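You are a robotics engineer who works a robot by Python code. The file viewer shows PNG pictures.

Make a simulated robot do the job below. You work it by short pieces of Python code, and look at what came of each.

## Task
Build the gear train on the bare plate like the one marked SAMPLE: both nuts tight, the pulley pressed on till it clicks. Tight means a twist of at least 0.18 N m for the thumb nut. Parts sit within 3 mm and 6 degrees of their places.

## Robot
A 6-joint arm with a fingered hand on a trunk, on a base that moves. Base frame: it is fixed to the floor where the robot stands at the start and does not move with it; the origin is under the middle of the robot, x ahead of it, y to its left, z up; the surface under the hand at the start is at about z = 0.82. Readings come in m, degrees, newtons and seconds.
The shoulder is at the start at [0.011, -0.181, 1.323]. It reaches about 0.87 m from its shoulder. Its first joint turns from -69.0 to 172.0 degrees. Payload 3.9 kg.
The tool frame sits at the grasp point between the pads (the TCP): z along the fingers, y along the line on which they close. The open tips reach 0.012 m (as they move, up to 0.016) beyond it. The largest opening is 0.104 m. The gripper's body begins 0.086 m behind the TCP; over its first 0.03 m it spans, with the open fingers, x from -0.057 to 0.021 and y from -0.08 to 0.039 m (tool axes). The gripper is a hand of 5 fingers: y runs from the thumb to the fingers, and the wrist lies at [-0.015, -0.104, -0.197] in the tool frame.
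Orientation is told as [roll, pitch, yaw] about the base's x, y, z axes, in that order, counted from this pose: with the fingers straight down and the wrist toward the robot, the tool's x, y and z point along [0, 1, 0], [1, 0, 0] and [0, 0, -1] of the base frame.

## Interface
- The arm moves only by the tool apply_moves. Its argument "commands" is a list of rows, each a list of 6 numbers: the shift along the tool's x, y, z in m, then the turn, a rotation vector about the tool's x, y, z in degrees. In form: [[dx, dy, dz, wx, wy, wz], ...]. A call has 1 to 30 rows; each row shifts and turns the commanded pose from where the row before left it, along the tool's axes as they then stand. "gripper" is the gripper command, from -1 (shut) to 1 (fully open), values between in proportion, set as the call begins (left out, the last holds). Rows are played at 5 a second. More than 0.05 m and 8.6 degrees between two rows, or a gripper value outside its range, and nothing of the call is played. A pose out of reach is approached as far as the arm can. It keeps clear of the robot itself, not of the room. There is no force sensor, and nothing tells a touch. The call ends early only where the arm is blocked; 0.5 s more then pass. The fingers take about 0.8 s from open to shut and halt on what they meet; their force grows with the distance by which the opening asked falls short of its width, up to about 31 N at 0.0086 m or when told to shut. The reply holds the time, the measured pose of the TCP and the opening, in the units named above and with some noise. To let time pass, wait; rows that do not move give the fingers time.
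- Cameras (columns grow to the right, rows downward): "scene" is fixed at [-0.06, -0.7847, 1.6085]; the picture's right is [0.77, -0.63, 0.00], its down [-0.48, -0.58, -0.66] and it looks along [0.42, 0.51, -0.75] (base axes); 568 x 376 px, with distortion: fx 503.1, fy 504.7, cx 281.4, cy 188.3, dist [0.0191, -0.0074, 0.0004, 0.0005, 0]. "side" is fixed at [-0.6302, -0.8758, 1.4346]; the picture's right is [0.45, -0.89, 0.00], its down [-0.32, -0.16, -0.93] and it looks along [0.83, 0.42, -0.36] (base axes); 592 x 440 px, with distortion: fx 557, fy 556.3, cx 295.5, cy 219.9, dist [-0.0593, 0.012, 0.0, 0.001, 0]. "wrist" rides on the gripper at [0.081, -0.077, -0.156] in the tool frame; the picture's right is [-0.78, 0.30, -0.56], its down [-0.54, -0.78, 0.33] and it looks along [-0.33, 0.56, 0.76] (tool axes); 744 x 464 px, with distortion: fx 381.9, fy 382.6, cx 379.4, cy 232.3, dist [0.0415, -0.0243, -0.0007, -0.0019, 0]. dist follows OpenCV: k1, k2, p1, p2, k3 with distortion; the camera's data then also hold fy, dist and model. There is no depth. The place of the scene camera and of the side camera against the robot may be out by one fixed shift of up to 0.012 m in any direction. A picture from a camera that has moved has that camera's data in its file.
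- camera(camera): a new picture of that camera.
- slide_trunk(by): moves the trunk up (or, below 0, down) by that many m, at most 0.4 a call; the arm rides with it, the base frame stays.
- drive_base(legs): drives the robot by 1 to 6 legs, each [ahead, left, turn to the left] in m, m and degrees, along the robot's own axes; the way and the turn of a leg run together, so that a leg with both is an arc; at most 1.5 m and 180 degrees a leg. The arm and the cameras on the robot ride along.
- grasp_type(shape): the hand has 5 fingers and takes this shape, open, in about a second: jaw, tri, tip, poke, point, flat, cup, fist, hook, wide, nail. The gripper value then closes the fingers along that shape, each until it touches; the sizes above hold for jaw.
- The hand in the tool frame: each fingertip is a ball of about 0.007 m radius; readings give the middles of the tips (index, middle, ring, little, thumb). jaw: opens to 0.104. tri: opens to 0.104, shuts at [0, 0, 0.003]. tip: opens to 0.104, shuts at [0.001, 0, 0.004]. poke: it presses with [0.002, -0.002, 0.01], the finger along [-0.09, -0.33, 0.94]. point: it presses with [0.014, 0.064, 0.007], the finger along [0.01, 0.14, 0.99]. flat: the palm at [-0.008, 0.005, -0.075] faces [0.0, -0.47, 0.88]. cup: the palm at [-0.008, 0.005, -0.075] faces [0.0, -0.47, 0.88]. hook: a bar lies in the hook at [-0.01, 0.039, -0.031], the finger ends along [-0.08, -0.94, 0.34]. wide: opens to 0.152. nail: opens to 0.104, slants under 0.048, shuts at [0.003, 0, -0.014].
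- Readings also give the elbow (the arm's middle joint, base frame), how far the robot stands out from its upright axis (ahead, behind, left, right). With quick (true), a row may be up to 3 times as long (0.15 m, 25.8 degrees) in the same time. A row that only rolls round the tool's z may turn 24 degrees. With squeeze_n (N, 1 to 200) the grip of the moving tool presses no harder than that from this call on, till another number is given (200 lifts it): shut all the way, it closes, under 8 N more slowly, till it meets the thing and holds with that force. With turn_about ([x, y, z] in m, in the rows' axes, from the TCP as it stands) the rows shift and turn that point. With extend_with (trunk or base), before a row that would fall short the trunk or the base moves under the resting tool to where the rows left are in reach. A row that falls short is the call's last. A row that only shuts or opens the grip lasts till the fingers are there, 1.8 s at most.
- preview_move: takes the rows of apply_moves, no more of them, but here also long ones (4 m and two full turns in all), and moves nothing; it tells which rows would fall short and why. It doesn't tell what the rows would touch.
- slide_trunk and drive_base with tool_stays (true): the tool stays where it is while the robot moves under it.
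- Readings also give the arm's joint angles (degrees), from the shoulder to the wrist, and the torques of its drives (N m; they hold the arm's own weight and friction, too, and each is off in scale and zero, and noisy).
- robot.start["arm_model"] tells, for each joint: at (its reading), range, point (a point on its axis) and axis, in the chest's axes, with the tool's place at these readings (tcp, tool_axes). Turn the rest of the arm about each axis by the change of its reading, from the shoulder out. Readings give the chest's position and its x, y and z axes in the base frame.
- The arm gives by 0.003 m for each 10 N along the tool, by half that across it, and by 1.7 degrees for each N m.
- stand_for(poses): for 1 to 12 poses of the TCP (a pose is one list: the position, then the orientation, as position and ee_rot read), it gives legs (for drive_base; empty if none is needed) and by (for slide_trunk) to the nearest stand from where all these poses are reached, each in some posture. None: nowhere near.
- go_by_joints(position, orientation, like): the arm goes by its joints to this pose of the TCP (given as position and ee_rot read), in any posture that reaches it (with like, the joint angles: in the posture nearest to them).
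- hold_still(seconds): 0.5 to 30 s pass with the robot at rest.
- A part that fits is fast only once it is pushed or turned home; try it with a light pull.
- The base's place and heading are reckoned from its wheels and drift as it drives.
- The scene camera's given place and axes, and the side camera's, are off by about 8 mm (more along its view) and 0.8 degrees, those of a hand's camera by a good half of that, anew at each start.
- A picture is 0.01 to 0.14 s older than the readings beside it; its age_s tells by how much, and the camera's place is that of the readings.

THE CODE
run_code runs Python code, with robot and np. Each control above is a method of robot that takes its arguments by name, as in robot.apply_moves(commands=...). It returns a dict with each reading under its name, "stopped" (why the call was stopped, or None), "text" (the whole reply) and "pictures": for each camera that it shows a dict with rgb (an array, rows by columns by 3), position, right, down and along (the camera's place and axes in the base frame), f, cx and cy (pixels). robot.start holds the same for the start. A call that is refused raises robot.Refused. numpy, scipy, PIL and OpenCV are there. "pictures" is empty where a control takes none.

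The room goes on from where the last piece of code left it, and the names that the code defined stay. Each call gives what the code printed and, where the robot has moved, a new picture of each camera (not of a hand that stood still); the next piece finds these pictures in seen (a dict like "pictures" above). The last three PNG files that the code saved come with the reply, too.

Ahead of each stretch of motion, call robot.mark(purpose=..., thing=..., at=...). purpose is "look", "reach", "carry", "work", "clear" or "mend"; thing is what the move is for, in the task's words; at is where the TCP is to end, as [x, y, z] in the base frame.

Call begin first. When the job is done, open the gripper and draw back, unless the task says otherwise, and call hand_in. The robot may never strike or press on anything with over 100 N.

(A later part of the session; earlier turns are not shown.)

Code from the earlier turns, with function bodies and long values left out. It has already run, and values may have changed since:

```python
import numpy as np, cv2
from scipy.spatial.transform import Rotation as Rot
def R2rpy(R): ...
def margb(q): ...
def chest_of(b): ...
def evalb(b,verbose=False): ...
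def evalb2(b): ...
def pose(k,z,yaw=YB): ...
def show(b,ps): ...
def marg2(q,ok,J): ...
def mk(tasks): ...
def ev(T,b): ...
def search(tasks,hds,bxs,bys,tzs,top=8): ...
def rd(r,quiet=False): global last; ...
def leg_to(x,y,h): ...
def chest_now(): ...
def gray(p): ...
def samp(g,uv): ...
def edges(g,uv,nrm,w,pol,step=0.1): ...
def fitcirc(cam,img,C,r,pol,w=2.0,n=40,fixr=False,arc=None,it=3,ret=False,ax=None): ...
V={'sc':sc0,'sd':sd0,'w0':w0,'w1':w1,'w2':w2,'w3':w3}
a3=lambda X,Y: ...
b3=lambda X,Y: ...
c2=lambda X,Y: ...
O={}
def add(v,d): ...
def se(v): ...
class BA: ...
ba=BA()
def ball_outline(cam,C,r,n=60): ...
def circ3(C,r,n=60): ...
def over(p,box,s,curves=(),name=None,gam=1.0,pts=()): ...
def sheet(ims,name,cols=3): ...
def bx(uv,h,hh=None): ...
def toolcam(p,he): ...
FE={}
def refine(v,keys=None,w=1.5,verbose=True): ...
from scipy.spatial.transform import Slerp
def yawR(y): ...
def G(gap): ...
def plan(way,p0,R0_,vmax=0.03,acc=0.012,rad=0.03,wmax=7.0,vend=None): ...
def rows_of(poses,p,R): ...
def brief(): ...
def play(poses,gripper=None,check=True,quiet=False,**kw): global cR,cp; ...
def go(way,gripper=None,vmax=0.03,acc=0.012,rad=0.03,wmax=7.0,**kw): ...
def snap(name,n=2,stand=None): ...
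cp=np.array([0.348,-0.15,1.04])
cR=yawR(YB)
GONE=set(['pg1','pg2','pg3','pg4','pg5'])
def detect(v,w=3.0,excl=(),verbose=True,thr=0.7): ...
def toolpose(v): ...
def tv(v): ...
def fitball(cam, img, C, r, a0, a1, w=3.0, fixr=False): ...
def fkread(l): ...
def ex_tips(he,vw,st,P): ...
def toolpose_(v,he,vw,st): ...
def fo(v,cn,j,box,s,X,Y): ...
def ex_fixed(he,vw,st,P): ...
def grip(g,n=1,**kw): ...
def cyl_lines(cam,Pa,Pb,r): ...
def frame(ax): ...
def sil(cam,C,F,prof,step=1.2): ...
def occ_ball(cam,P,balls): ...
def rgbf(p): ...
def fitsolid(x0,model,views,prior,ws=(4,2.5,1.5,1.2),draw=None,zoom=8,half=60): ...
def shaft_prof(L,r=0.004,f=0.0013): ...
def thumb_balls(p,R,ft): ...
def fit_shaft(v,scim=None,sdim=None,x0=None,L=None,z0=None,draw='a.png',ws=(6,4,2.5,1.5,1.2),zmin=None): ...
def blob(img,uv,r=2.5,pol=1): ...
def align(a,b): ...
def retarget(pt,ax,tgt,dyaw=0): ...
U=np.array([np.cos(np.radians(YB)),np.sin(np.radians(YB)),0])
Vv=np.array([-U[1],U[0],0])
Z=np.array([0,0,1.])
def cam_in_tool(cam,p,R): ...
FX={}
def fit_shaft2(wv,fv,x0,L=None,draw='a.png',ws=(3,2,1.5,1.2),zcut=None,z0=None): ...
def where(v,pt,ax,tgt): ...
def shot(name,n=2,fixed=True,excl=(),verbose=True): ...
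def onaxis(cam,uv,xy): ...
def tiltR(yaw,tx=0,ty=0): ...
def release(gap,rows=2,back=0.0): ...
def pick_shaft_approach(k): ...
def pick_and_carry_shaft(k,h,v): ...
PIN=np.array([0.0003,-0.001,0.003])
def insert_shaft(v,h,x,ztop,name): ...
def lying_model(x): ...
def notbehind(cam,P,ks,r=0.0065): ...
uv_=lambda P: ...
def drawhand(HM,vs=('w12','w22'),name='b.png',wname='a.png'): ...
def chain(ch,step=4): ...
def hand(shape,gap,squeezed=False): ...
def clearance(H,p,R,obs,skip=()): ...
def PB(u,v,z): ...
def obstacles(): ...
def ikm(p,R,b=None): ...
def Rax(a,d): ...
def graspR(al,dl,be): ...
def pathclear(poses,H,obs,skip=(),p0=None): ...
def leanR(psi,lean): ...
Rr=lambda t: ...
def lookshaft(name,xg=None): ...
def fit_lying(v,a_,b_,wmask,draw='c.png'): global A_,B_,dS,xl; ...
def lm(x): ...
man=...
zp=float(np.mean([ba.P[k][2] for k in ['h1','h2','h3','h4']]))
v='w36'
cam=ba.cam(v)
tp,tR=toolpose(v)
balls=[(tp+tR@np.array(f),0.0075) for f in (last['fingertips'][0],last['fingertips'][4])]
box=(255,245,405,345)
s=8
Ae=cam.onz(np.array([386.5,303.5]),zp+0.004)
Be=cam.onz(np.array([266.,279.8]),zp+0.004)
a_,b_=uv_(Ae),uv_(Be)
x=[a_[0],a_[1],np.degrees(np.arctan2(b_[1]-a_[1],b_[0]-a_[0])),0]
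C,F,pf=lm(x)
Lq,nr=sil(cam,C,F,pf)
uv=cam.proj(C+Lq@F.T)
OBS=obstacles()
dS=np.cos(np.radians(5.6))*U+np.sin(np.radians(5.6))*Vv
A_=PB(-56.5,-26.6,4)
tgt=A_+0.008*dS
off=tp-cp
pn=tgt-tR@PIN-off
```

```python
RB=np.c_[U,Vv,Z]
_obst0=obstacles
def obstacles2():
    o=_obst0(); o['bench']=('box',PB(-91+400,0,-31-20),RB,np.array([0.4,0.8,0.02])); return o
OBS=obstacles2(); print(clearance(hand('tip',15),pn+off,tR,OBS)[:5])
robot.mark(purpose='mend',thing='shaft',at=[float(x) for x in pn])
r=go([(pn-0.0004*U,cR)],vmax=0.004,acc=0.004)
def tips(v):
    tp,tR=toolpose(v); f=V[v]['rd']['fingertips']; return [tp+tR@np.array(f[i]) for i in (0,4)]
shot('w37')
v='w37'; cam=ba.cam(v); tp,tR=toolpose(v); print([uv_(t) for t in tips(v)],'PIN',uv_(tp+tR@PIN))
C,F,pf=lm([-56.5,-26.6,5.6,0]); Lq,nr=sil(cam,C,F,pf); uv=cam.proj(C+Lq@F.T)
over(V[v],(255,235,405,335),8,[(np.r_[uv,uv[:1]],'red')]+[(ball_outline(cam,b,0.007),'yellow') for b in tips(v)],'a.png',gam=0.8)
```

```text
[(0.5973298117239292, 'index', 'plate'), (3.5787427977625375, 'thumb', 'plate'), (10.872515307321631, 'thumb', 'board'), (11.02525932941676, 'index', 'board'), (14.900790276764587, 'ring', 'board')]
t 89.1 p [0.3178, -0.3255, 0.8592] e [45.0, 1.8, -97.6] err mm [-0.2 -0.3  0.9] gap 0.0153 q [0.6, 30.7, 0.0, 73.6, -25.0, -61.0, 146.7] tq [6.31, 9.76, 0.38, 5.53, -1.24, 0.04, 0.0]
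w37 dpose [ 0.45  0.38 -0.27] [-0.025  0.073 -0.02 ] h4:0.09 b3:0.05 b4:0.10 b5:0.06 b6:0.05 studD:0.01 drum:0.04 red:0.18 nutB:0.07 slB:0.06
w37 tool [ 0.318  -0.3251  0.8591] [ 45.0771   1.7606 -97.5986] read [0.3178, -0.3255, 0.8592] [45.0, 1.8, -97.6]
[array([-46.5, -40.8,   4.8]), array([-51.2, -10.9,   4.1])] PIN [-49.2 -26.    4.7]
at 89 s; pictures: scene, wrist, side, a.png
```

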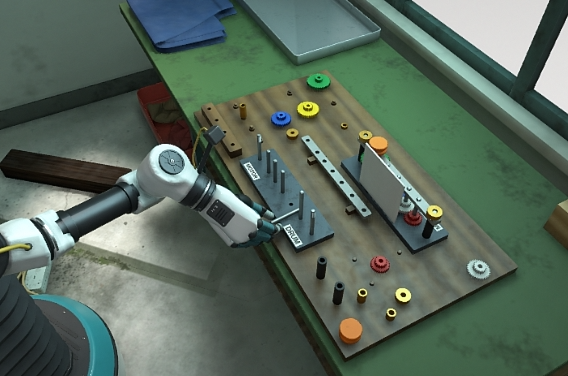

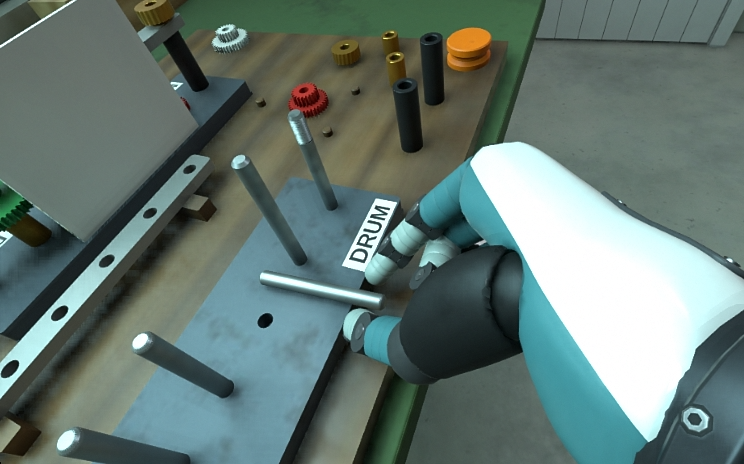

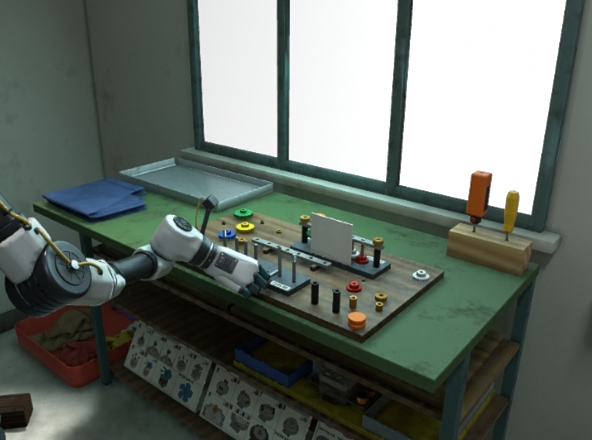

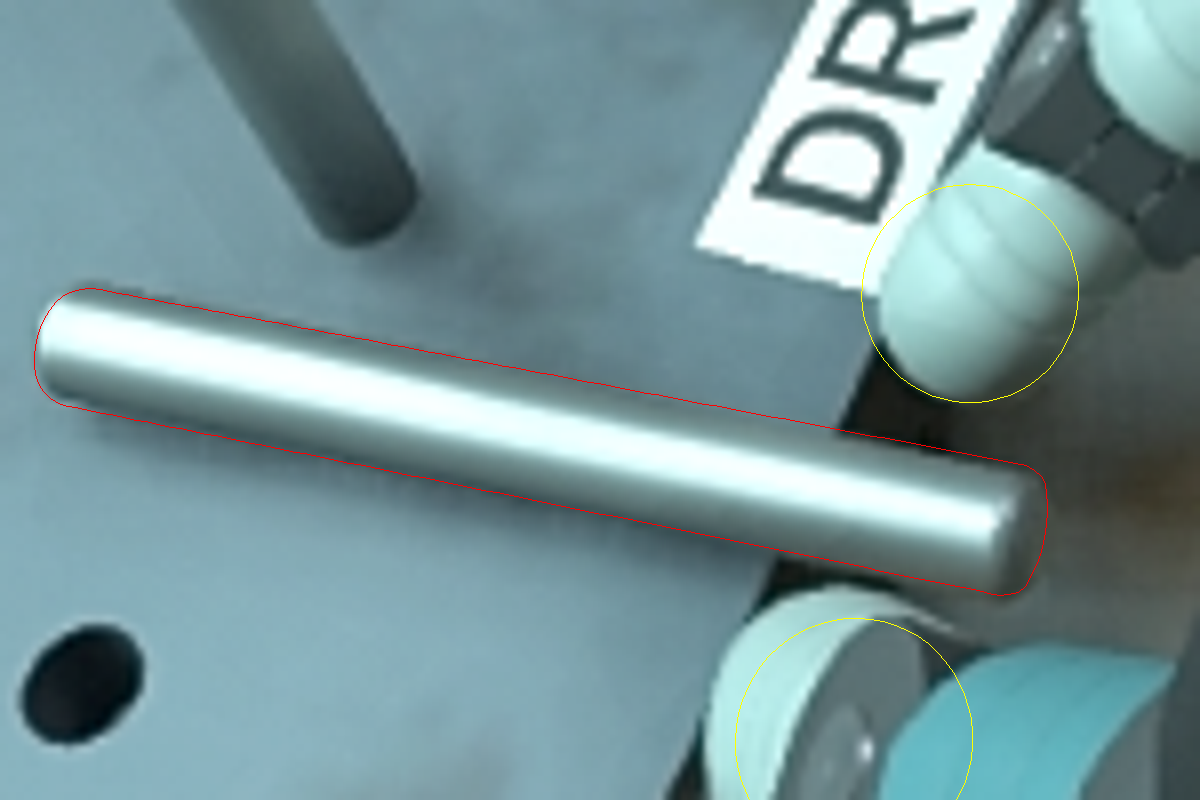

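```python
pn=cp+np.array([0,0,-0.0009])+0.0005*U
r=play([(pn,cR)],quiet=True)
r=play([(pn,cR)]*3,gripper=G(0.002),squeeze_n=7)
print(last['fingertips'])
shot('w38')
v='w38'; cam=ba.cam(v); tp,tR=toolpose(v); print([uv_(t) for t in tips(v)],'PIN',uv_(tp+tR@PIN))
C,F,pf=lm([-56.5,-26.6,5.6,0]); Lq,nr=sil(cam,C,F,pf); uv=cam.proj(C+Lq@F.T)
over(V[v],(255,235,405,335),8,[(np.r_[uv,uv[:1]],'red')]+[(ball_outline(cam,b,0.007),'yellow') for b in tips(v)],'a.png',gam=0.8)
```

```text
t 91.4 p [0.3178, -0.326, 0.8588] e [45.2, 1.8, -97.6] err mm [-0.7 -0.7  1.4] gap 0.0027 q [0.7, 30.7, 0.0, 73.3, -25.2, -60.8, 146.9] tq [6.2, 9.37, 0.16, 4.89, -0.86, 0.12, -0.11]
[[0.0007, 0.007, 0.0042], [-0.0089, -0.0036, -0.0567], [-0.0254, -0.0065, -0.0646], [-0.0358, -0.0075, -0.0686], [0.0002, -0.0105, 0.0029]]
w38 dpose [ 0.37  0.34 -0.41] [-0.026  0.073 -0.006] h4:0.04 b3:0.03 b4:0.09 b5:0.10 b6:0.02 studD:0.08 drum:0.06 red:0.16 nutB:0.06 slA:0.05 slB:0.04
w38 tool [ 0.3178 -0.3256  0.8586] [ 45.1618   1.7571 -97.5951] read [0.3178, -0.326, 0.8588] [45.2, 1.8, -97.6]
[array([-47.4, -34.4,   3.4]), array([-50.3, -17.1,   4.5])] PIN [-49.3 -26.5   4.2]
at 91 s; pictures: scene, wrist, side, a.png
```

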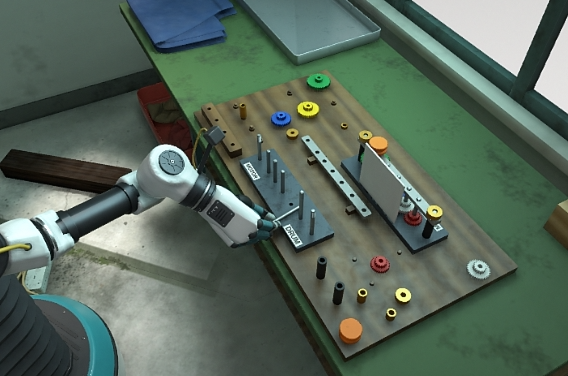

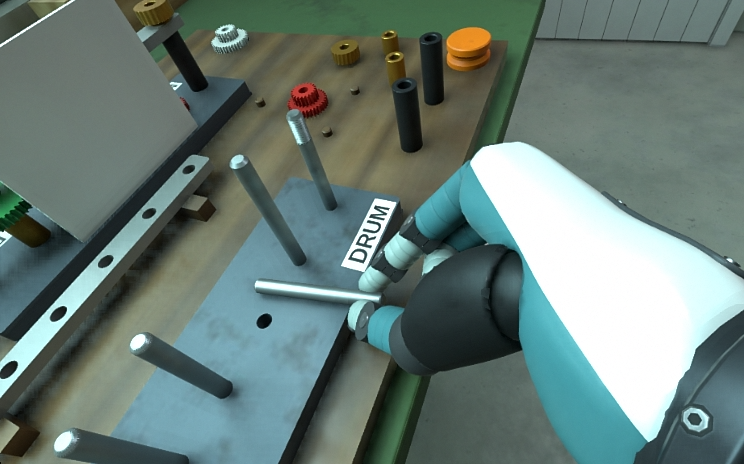

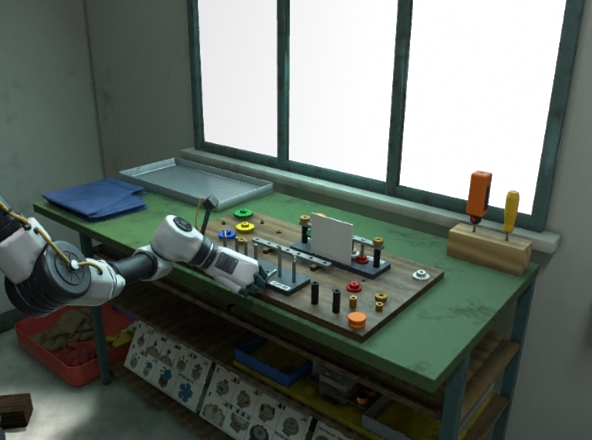

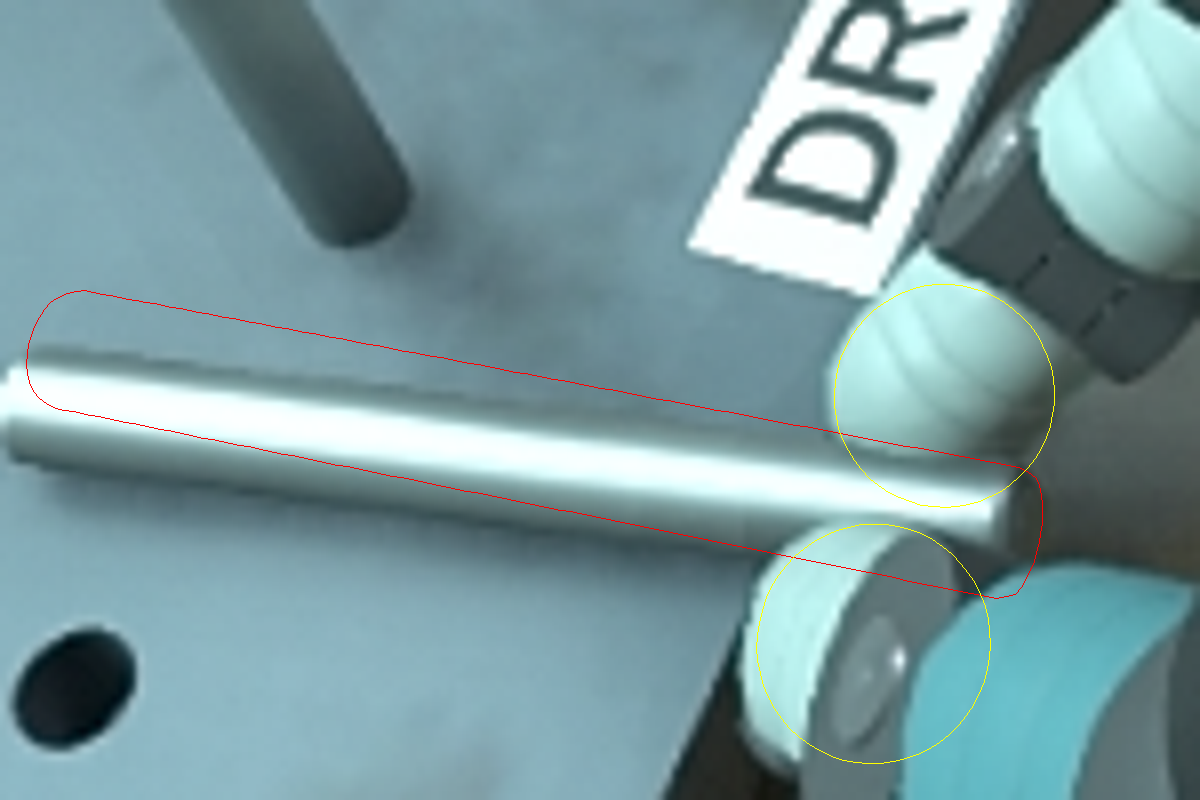

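```python
v='w38'; cam=ba.cam(v); tp,tR=toolpose(v); off=tp-cp
Be=cam.onz(np.array([254.6,286.3]),zp+0.004); pin_w=np.mean(tips(v),0); print(uv_(Be),uv_(pin_w),np.linalg.norm(Be-pin_w))
pin_t=tR.T@(pin_w-tp); B_t=tR.T@(Be-tp); ax_t=(B_t-pin_t)/np.linalg.norm(B_t-pin_t); print(pin_t*1e3,B_t*1e3,ax_t)
print(R2rpy(leanR(-85,45)),R2rpy(leanR(5,-45)))
def mkpath(psi,n=9):
    R1=leanR(psi,-45); R1=align(R1@ax_t,-Z)@R1
    sl=Slerp([0,1],Rot.from_matrix([cR,R1])); way=[]
    b0=uv_(Be)
    way.append((cp+np.array([0,0,0.012]),cR))
    for t in np.linspace(0,1,n)[1:]:
        R=sl(t).as_matrix(); zb=16+8*np.sin(np.pi*t)-10*t
        Bw=PB(b0[0]*(1-t),b0[1]*(1-t),zb); way.append((Bw-R@B_t-off,R))
    return way
H=hand('tip',4,True); H['shaft']=chain([tuple(pin_t*1e3)+(4,),tuple(B_t*1e3-4*ax_t)+(4,)])
for psi in (-20,-10,0,10,20):
    way=mkpath(psi); print('psi',psi)
    print([round(float(ikm(p,R)[0])) for p,R in way])
    print([ (round(c[0]),c[1],c[2]) for c in [clearance(H,p+off,R,OBS)[0] for p,R in way]])
    p,R=way[-1]; print(' seated',clearance(hand('tip',14),p+off-0.018*Z,R,OBS)[:3], ikm(p-0.018*Z,R))
```

```text
[ 13.3 -14.2   4. ] [-48.9 -25.7   3.9] 0.06323347253555654
[ 0.45 -1.75  3.55] [44.7627 -7.6373 48.2735] [ 0.7008 -0.0931  0.7073]
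[ 45.     0.   -97.75] [-45.     0.    -7.75]
psi -20
[26, 42, 43, 40, 38, 38, 39, 42, 30]
[(11, 'index', 'plate'), (14, 'shaft', 'drum'), (14, 'shaft', 'drum'), (15, 'shaft', 'drum'), (14, 'index', 'drum'), (7, 'index', 'drum'), (7, 'index', 'drum'), (10, 'shaft', 'plate'), (6, 'shaft', 'plate')]
 seated [(7.630002757110959, 'thumb', 'h3'), (21.637722113494608, 'middle', 'h3'), (22.14979996588895, 'thumb', 'h2')] (np.float64(24.02282579148928), array([ 42.7178,  20.6022,  26.0228, -47.9806, -66.0286,  43.6565]))
psi -10
[26, 42, 46, 43, 42, 42, 43, 46, 46]
[(11, 'index', 'plate'), (13, 'shaft', 'drum'), (14, 'shaft', 'drum'), (14, 'shaft', 'drum'), (13, 'index', 'drum'), (6, 'index', 'drum'), (6, 'index', 'drum'), (10, 'shaft', 'plate'), (6, 'shaft', 'plate')]
 seated [(12.510839904424893, 'thumb', 'h3'), (20.628389012255457, 'middle', 'h3'), (25.15294074750564, 'index', 'h3')] (np.float64(41.31781031604949), array([ 32.3731,  22.0239,  43.3178, -42.3526, -63.5121,  33.5254]))
psi 0
[26, 42, 48, 47, 47, 47, 49, 50, 48]
[(11, 'index', 'plate'), (13, 'shaft', 'drum'), (13, 'shaft', 'drum'), (14, 'shaft', 'drum'), (12, 'index', 'drum'), (5, 'index', 'drum'), (5, 'index', 'drum'), (10, 'shaft', 'plate'), (6, 'shaft', 'plate')]
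 seated [(17.36176465758476, 'thumb', 'h3'), (20.073268391370227, 'middle', 'h3'), (20.558349610409618, 'index', 'h3')] (np.float64(47.02946767620711), array([ 24.7398,  24.0295,  54.6785, -36.746 , -58.8874,  25.6093]))
psi 10
[26, 41, 50, 51, 52, 53, 53, 52, 50]
[(11, 'index', 'plate'), (13, 'shaft', 'drum'), (13, 'shaft', 'drum'), (13, 'shaft', 'drum'), (11, 'index', 'drum'), (3, 'index', 'drum'), (4, 'index', 'drum'), (10, 'shaft', 'plate'), (6, 'shaft', 'plate')]
 seated [(15.81916897577228, 'index', 'h3'), (19.881326947616156, 'middle', 'h3'), (22.002055250294692, 'thumb', 'h3')] (np.float64(48.93894837853493), array([ 18.2616,  26.6582,  63.1565, -30.2468, -53.2634,  18.438 ]))
psi 20
[26, 41, 49, 52, 54, 55, 54, 53, 52]
[(11, 'index', 'plate'), (13, 'shaft', 'drum'), (12, 'shaft', 'drum'), (12, 'shaft', 'drum'), (10, 'index', 'drum'), (2, 'index', 'drum'), (4, 'index', 'drum'), (10, 'shaft', 'plate'), (6, 'shaft', 'plate')]
 seated [(11.043720345344905, 'index', 'h3'), (19.183376438871985, 'middle', 'h3'), (24.651533937829083, 'thumb', 'drum')] (np.float64(49.96063816158707), array([ 12.5377,  29.9151,  69.5383, -22.6202, -46.927 ,  11.4052]))
at 91 s; pictures: none, as the robot has not moved
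```

```python
def mkpath(psi,n=9):
    R1=leanR(psi,-45); R1=align(R1@ax_t,-Z)@R1
    sl=Slerp([0,1],Rot.from_matrix([cR,R1])); way=[]
    b0=uv_(Be)
    way.append((cp+np.array([0,0,0.010]),cR))
    for t in np.linspace(0,1,n)[1:]:
        R=sl(t).as_matrix(); zb=15+13*np.sin(np.pi*t)-10*t
        Bw=PB(b0[0]*(1-t),b0[1]*(1-t)+7*np.sin(np.pi*t)*t*1.6,zb); way.append((Bw-R@B_t-off,R))
    return way
way=mkpath(0)
poses=plan(way,cp,cR,vmax=0.02,acc=0.007,rad=0.01,wmax=8.0); print(len(poses))
cl=[clearance(H,p+off,R,OBS)[0] for p,R in poses]; print([(round(c[0]),c[1],c[2]) for c in cl])
rows=np.array(rows_of(poses,cp,cR)); print(np.round(np.linalg.norm(rows[:,:3],axis=1)*1e3,1),np.round(np.linalg.norm(rows[:,3:],axis=1),1))
if min(c[0] for c in cl[3:-3])>8:
    robot.mark(purpose='carry',thing='shaft',at=[float(x) for x in poses[-1][0]])
    r=play(poses); print(last['fingertips']); shot('w39')
```

```text
18
[(6, 'shaft', 'plate'), (11, 'shaft', 'plate'), (14, 'shaft', 'drum'), (14, 'shaft', 'drum'), (15, 'shaft', 'drum'), (16, 'shaft', 'drum'), (17, 'shaft', 'drum'), (18, 'shaft', 'drum'), (14, 'index', 'drum'), (11, 'index', 'drum'), (9, 'index', 'drum'), (9, 'index', 'drum'), (11, 'index', 'drum'), (14, 'shaft', 'plate'), (11, 'shaft', 'plate'), (8, 'shaft', 'plate'), (6, 'shaft', 'plate'), (5, 'shaft', 'plate')]
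[5.8 8.4 8.1 8.1 7.8 7.6 7.4 7.1 7.  6.6 6.5 6.3 6.3 6.3 6.3 6.2 4.2 1.9] [0.  3.6 6.9 7.3 7.4 7.4 7.5 7.5 7.5 7.6 7.6 7.6 7.6 7.6 7.6 7.2 4.8 2.2]
t 96.0 p [0.3769, -0.3075, 0.9216] e [-44.7, -5.5, -12.6] err mm [ 0.1  0.3 -0.9] gap 0.0031 q [24.5, 25.2, 0.0, 59.0, -34.7, -61.6, 23.0] tq [12.2, 9.03, 0.32, 7.15, -1.13, 0.21, -0.02]
[[0.0011, 0.0081, 0.0038], [-0.0091, -0.0033, -0.0549], [-0.0251, -0.0064, -0.062], [-0.0356, -0.0066, -0.0678], [0.0002, -0.0105, 0.0029]]
w39 dpose [ 0.1  -0.08 -1.19] [ 0.038  0.024 -0.002] h4:0.14 b2:0.07 b3:0.08 b4:0.01 b5:0.15 b6:0.17 studD:0.28
w39 tool [ 0.3769 -0.3083  0.9226] [-44.6042  -5.4132 -12.6203] read [0.3769, -0.3075, 0.9216] [-44.7, -5.5, -12.6]
at 96 s; pictures: scene, wrist, side
```

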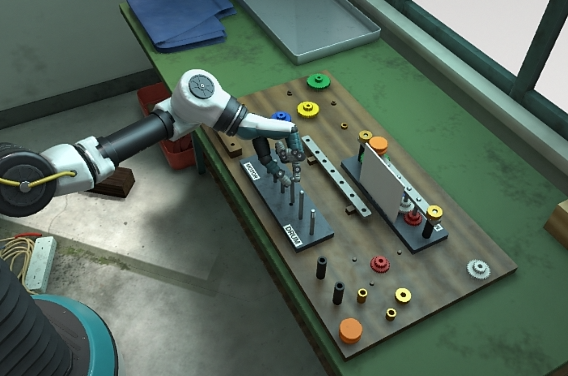

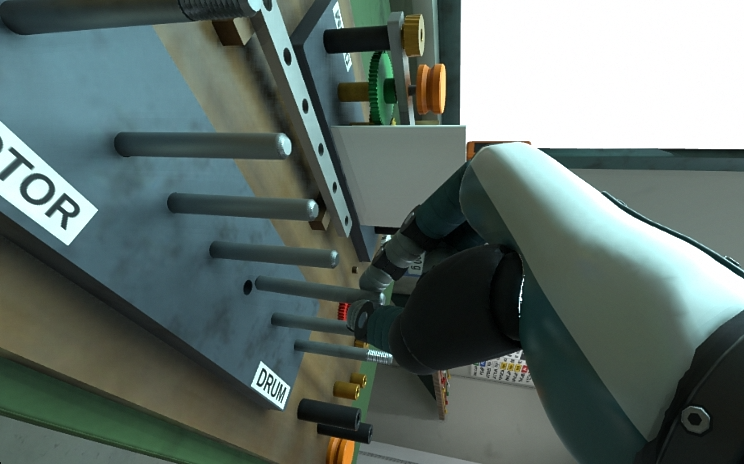

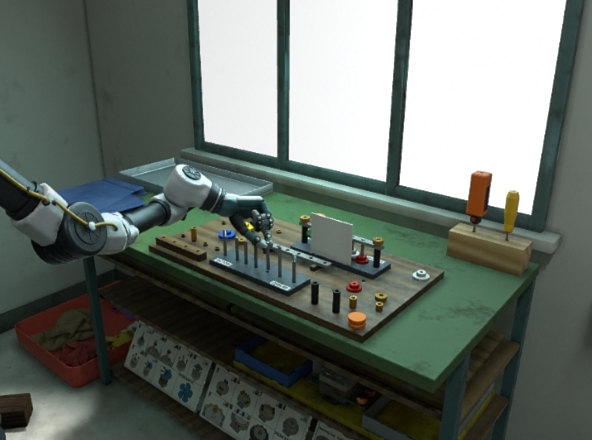

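```python
def vmodel(L=0.0694,r=0.004):
    def m(x):
        ax=np.tan(np.radians(x[3]))*U+np.tan(np.radians(x[4]))*Vv+Z
        return PB(x[0],x[1],x[2]),frame(ax),shaft_prof(L,r)
    return m
def outline(cam,m,x):
    C,F,pf=m(x); Lq,nr=sil(cam,C,F,pf); uv=cam.proj(C+Lq@F.T); return np.r_[uv,uv[:1]]
v='w39'; cam=ba.cam(v); sc,sd_=ba.cam('sc'),ba.cam('sd'); tp,tR=toolpose(v)
print('tips',[uv_(t) for t in tips(v)],'B pred',uv_(tp+tR@B_t),'cam',uv_(cam.t))
m=vmodel(); x=list(uv_(tp+tR@B_t))+[0,0]
def cur(c): return [(outline(c,m,x),'red'),(c.proj(circ3(ba.P['h4'],0.004)),'yellow')]+[(outline(c,vmodel(0.058),list(uv_(ba.P[k]))+[0,0]),'cyan') for k in ('h2','h3')]
over(V[v],(200,230,400,345),7,cur(cam),'a.png',gam=0.6)
sheet([over(FX[v][0],bx(sc.proj(PB(0,0,30)),28),14,cur(sc),gam=0.6),over(FX[v][0],bx(sc.proj(PB(0,0,30)),28),14,gam=0.6)],'b.png',2)
sheet([over(FX[v][1],bx(sd_.proj(PB(0,0,30)),28),14,cur(sd_),gam=0.6),over(FX[v][1],bx(sd_.proj(PB(0,0,30)),28),14,gam=0.6)],'c.png',2)
```

```text
tips [array([10.7,  0.3, 67.4]), array([-8. ,  0.2, 67. ])] B pred [0.9 0.1 3.9] cam [-83.5 165.  117.8]
at 96 s; pictures: a.png, b.png, c.png
```

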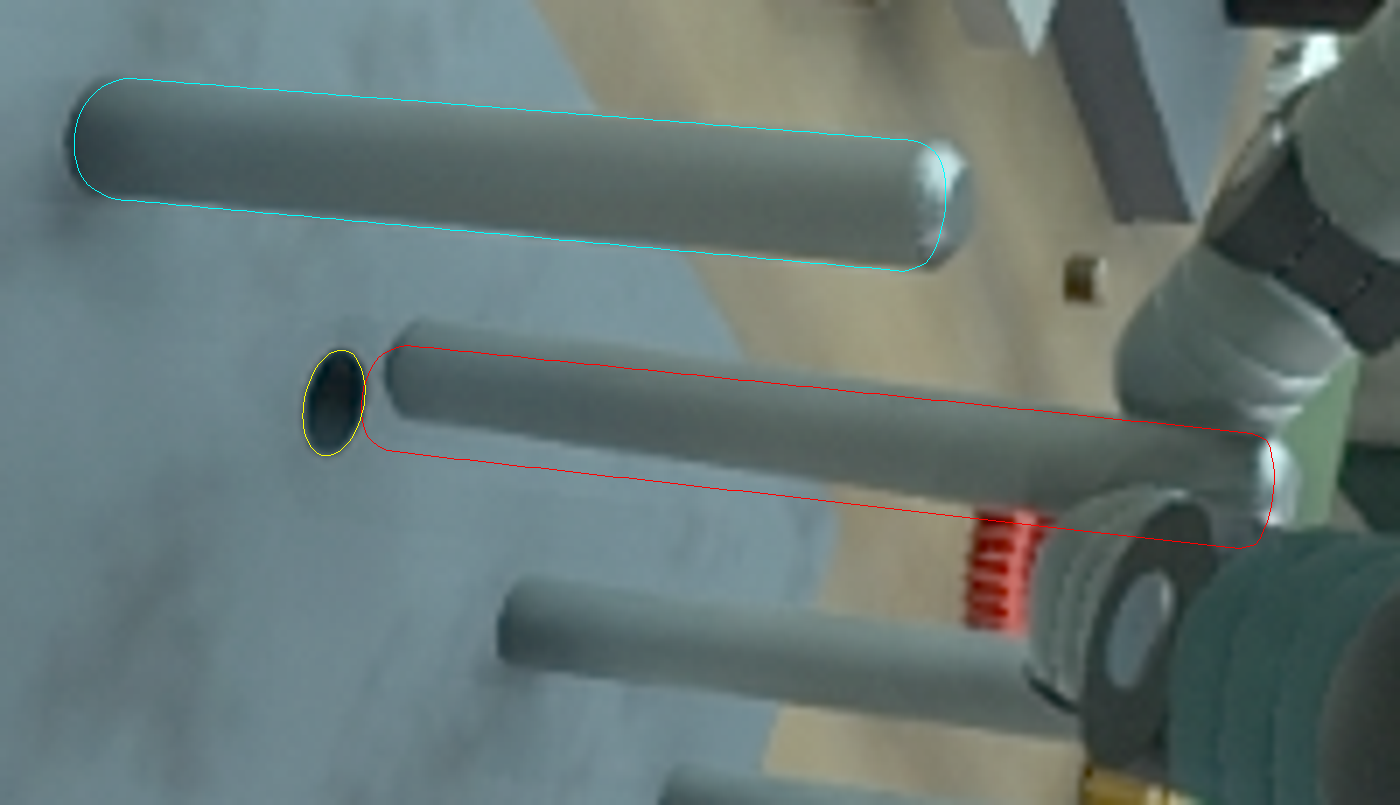

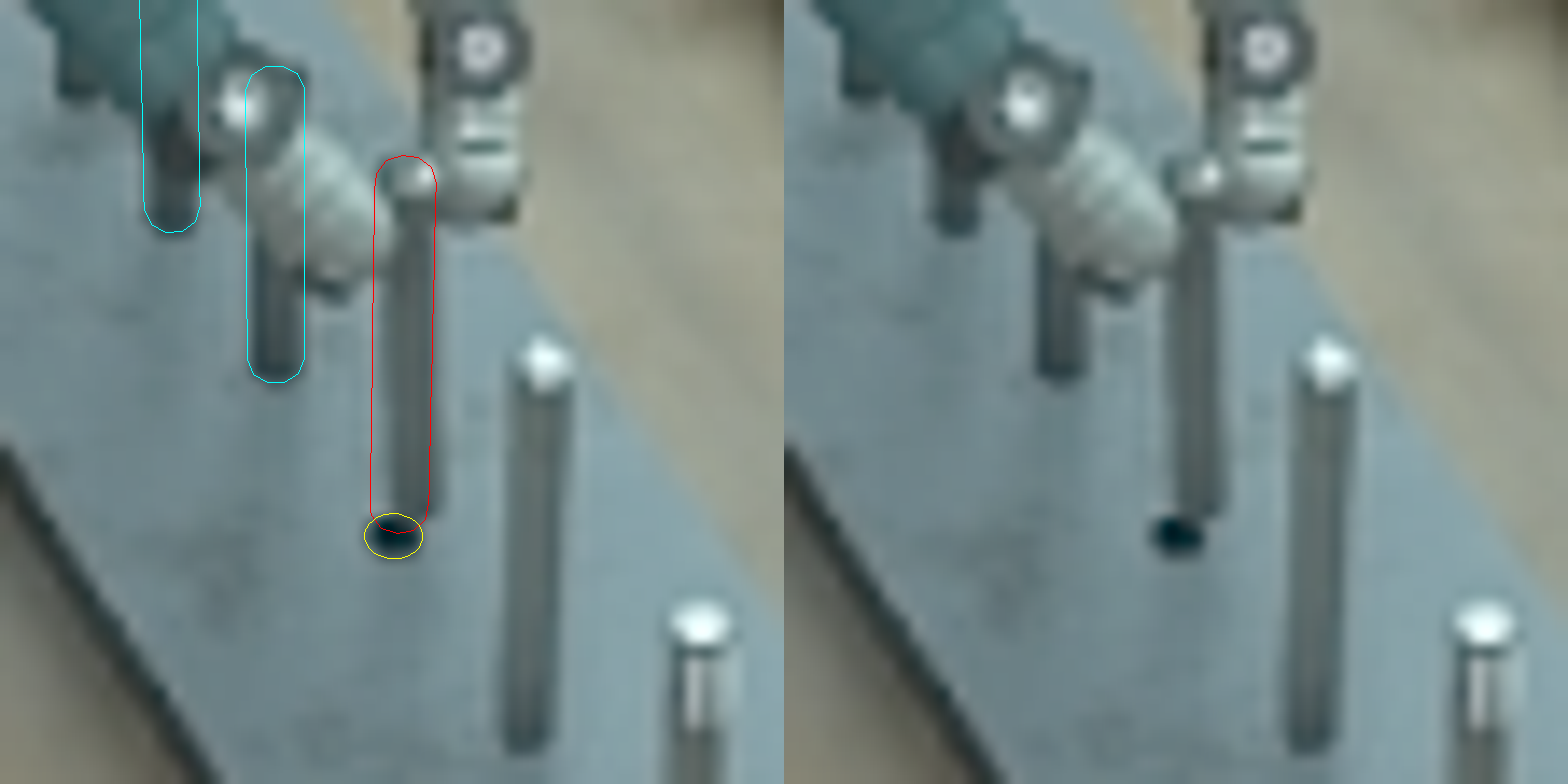

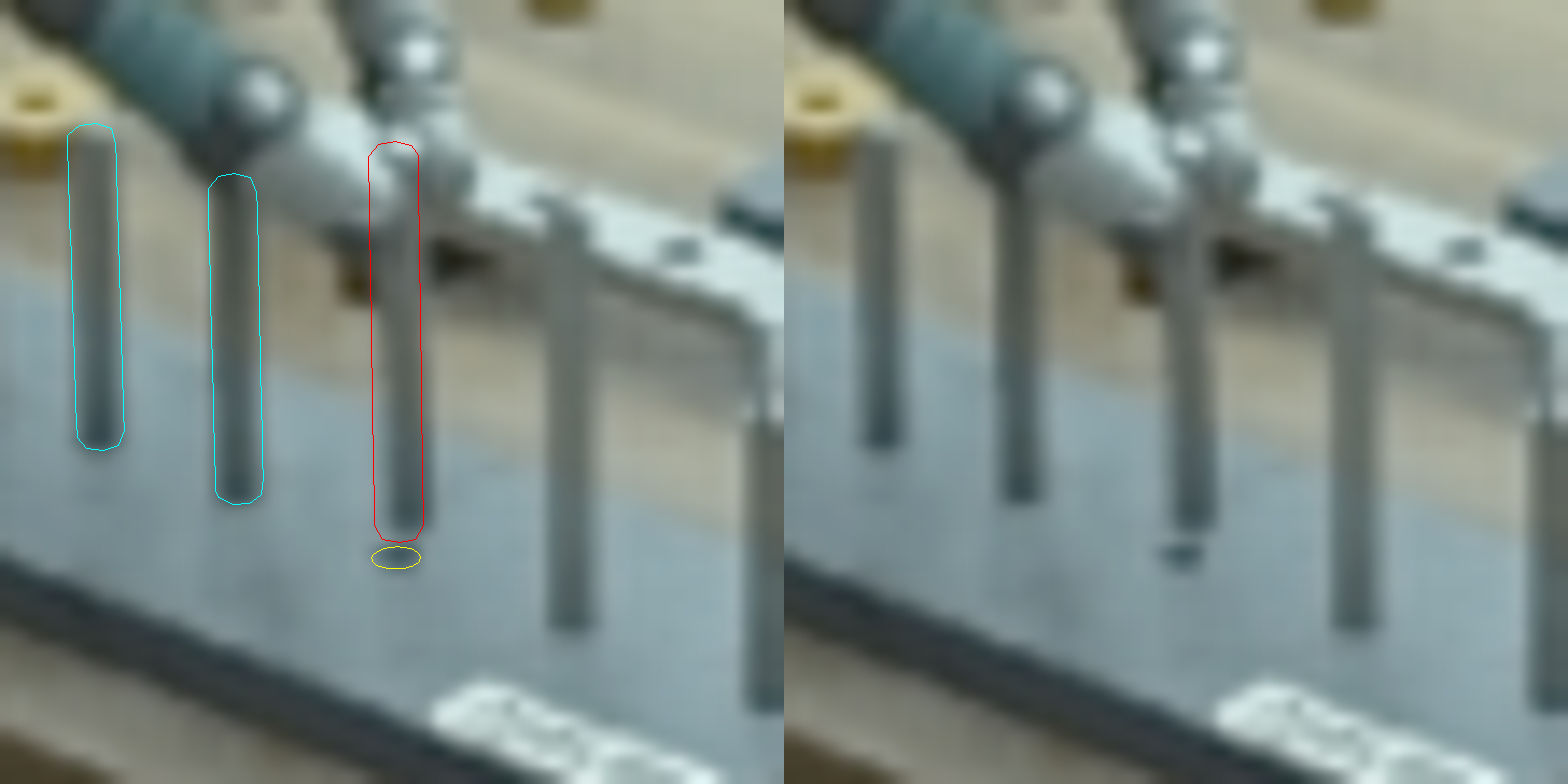

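```python
def fit_v(v,x0,L=0.0694,zmax=0.05,draw='a.png',ws=(2.5,1.8,1.2,1.2),pri=None,fixed=True,r=0.004):
    cam=ba.cam(v); balls=[(t,0.009) for t in tips(v)]; m=vmodel(L,r)
    vs=[(cam,V[v],lambda Lq,P:(~occ_ball(cam,P,balls))&(Lq[:,2]<zmax),0.25,1.0)]
    if fixed:
        for c,im in zip((ba.cam('sc'),ba.cam('sd')),FX[v]): vs.append((c,im,lambda Lq,P:(Lq[:,2]<0.042)&(Lq[:,2]>0.005),0.3,0.5))
    return fitsolid(x0,m,vs,pri or (lambda x:np.zeros(0)),ws=ws,draw=draw,zoom=5,half=75)
x,sd,res=fit_v('w39',[3.3,1,5,-1.5,-0.5]); print(x,sd,res)
C,F,pf=vmodel()(x); print('top',uv_(C+F[:,2]*0.0694),'at pinch',uv_(C+F[:,2]*0.062))
# standing shafts: height from this side view
for k in ('h1','h2','h3'):
    u0=uv_(ba.P[k]); mm=lambda y:(PB(y[0],y[1],0),frame(y[3]*1e-2*U+y[4]*1e-2*Vv+Z),shaft_prof(y[2]*1e-3))
    y,s_,r_=fitsolid([u0[0],u0[1],59,0,0],mm,[(cam,V[v],lambda Lq,P:Lq[:,2]>0.004,0.25,1.0)],lambda y:np.r_[(y[:2]-u0[:2])/0.1,y[3:]/0.3],ws=(2.5,1.5,1.2)); print(k,y,s_)
```

```text
[ 3.8753 -0.1345  4.5304 -2.7413  0.6749] [0.1227 0.2408 0.1497 0.2774 0.5684] 0.7124687252137505
top [ 0.6  0.7 73.8] at pinch [ 0.9  0.6 66.4]
h1 [ 0.4068 95.442  58.9802  0.4669 -0.5421] [0.2389 0.1982 0.155  0.6756 0.5743]
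h2 [ 0.9803 65.2363 58.8143  0.2629 -0.2797] [0.2684 0.3172 0.193  0.3919 0.4773]
h3 [ 1.0985 33.0446 58.0841  0.3657 -0.5968] [0.4227 0.6891 0.269  0.6256 1.0156]
at 96 s; pictures: a.png
```

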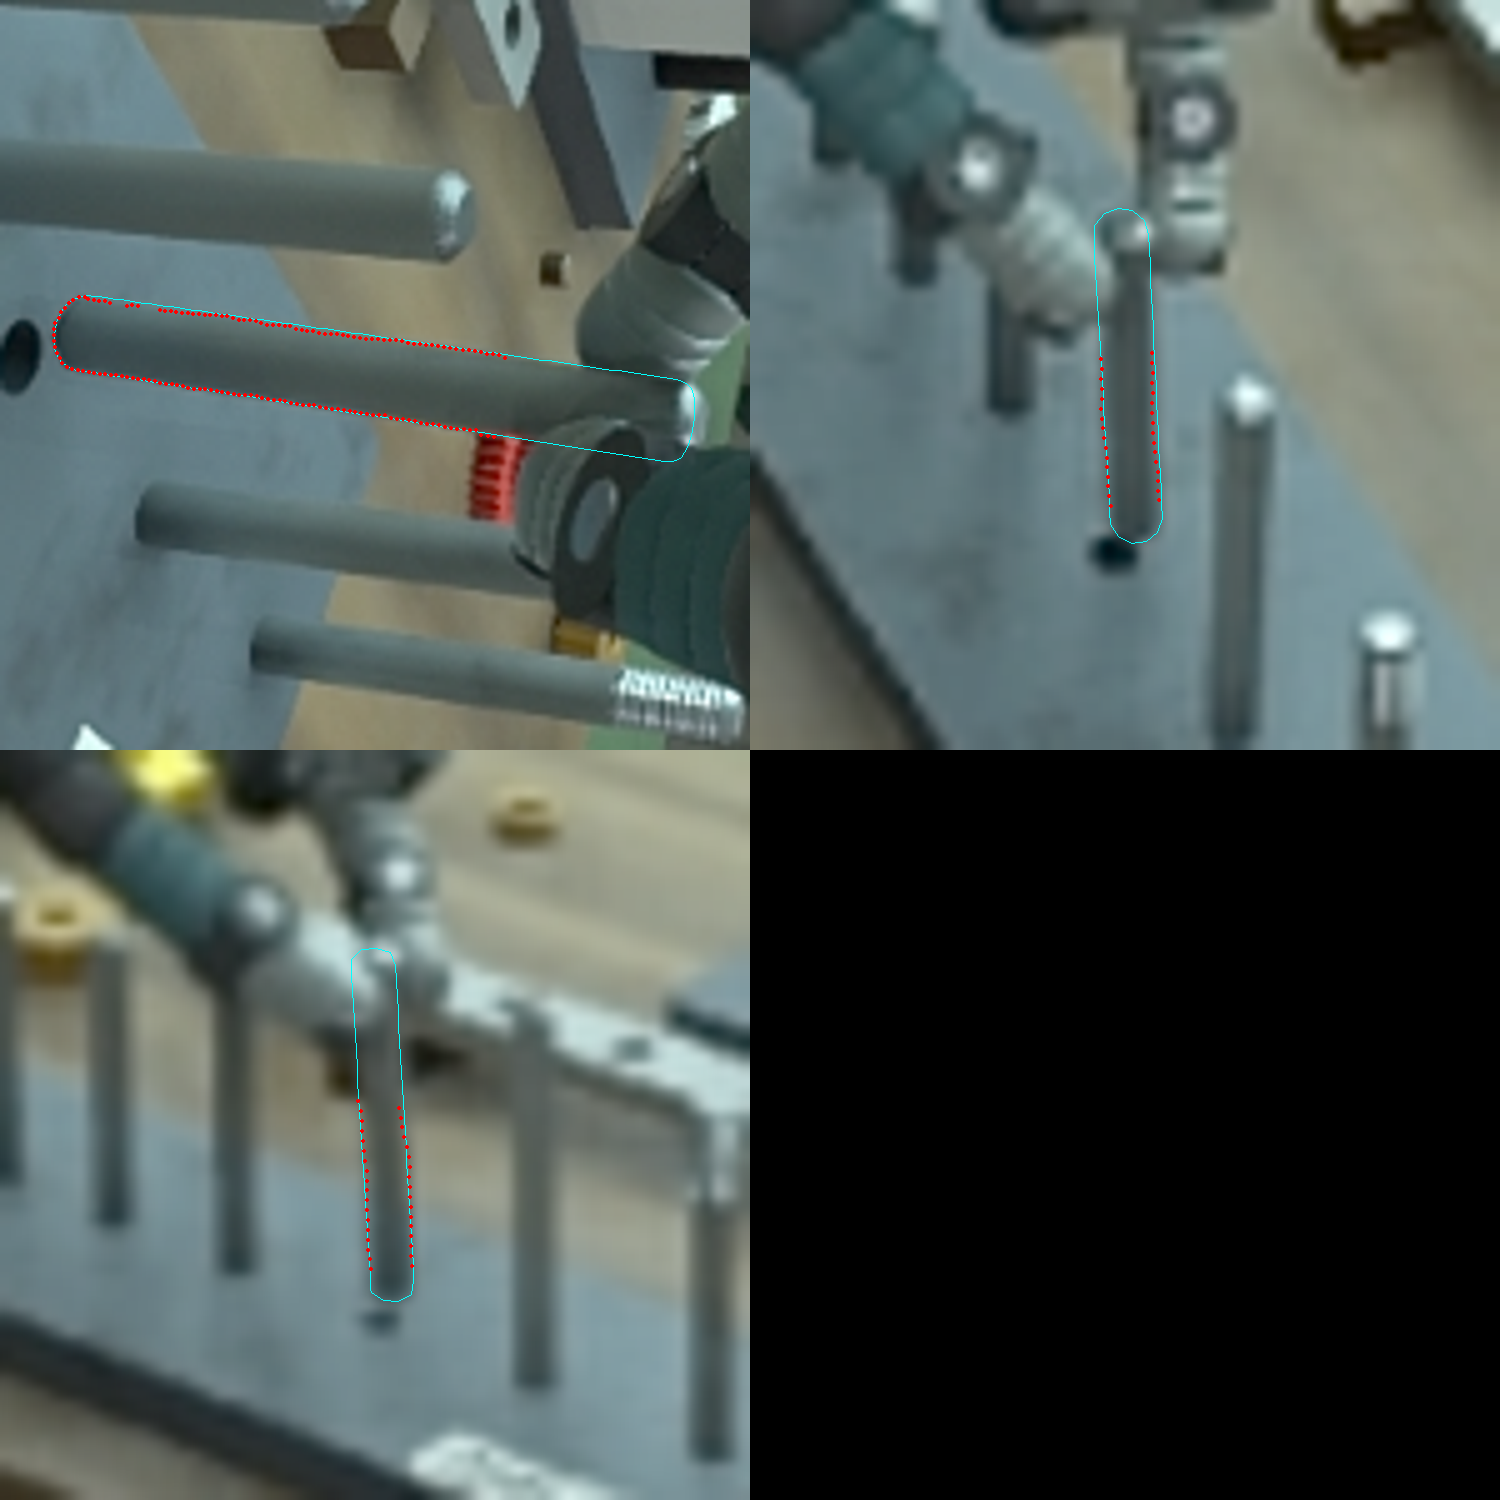

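```python
def correct(v,C,ax,tgt,dyaw=0):
    """true point C and axis ax (world, at view v) -> commanded pose that brings C to tgt, ax upright"""
    p0,R0_=V[v]['cmd']; tp,tR=toolpose(v); dR=Rax(Z,dyaw)@align(ax,Z)
    return p0+(tgt+dR@(tp-C)-tp), dR@R0_
print(Rax(Z,90).round(2))
x[4]=0.4
C,F,pf=vmodel()(x)
pn,Rn=correct('w39',C,F[:,2],PB(0,0,2.2)); print((pn-cp)*1e3)
r=go([(pn,Rn)],vmax=0.003,acc=0.003,wmax=1.5); print(last['fingertips']); shot('w40')
x,sd,res=fit_v('w40',[0,0,2.2,0,0],r=0.0039); print(x,sd,res)
```

```text
[[ 0. -1.  0.]
 [ 1.  0.  0.]
 [ 0.  0.  1.]]
[-0.7851 -0.1544 -2.3142]
t 97.2 p [0.3771, -0.3088, 0.919] e [-44.3, -2.7, -12.5] err mm [ 1.1 -0.8 -1.2] gap 0.003 q [25.9, 25.2, 0.0, 57.8, -32.3, -62.8, 19.9] tq [12.08, 9.39, 0.02, 7.22, -1.17, 0.19, 0.01]
[[0.0008, 0.0097, 0.0052], [-0.0083, -0.0031, -0.0538], [-0.0252, -0.0059, -0.0605], [-0.037, -0.0066, -0.0668], [0.0006, -0.0105, 0.0031]]
w40 dpose [-0.16 -1.1  -0.11] [-0.154  0.079 -0.067] h4:0.03 b2:0.04 b3:0.08 b4:0.04 b5:0.07 b6:0.01
w40 tool [ 0.3761 -0.3084  0.9199] [-44.2522  -2.5438 -12.6796] read [0.3771, -0.3088, 0.919] [-44.3, -2.7, -12.5]
[ 0.2105 -0.3119  1.3567  1.0846 -0.1303] [0.111  0.225  0.154  0.2484 0.491 ] 0.38020151341707775
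at 97 s; pictures: scene, wrist, side, a.png
```

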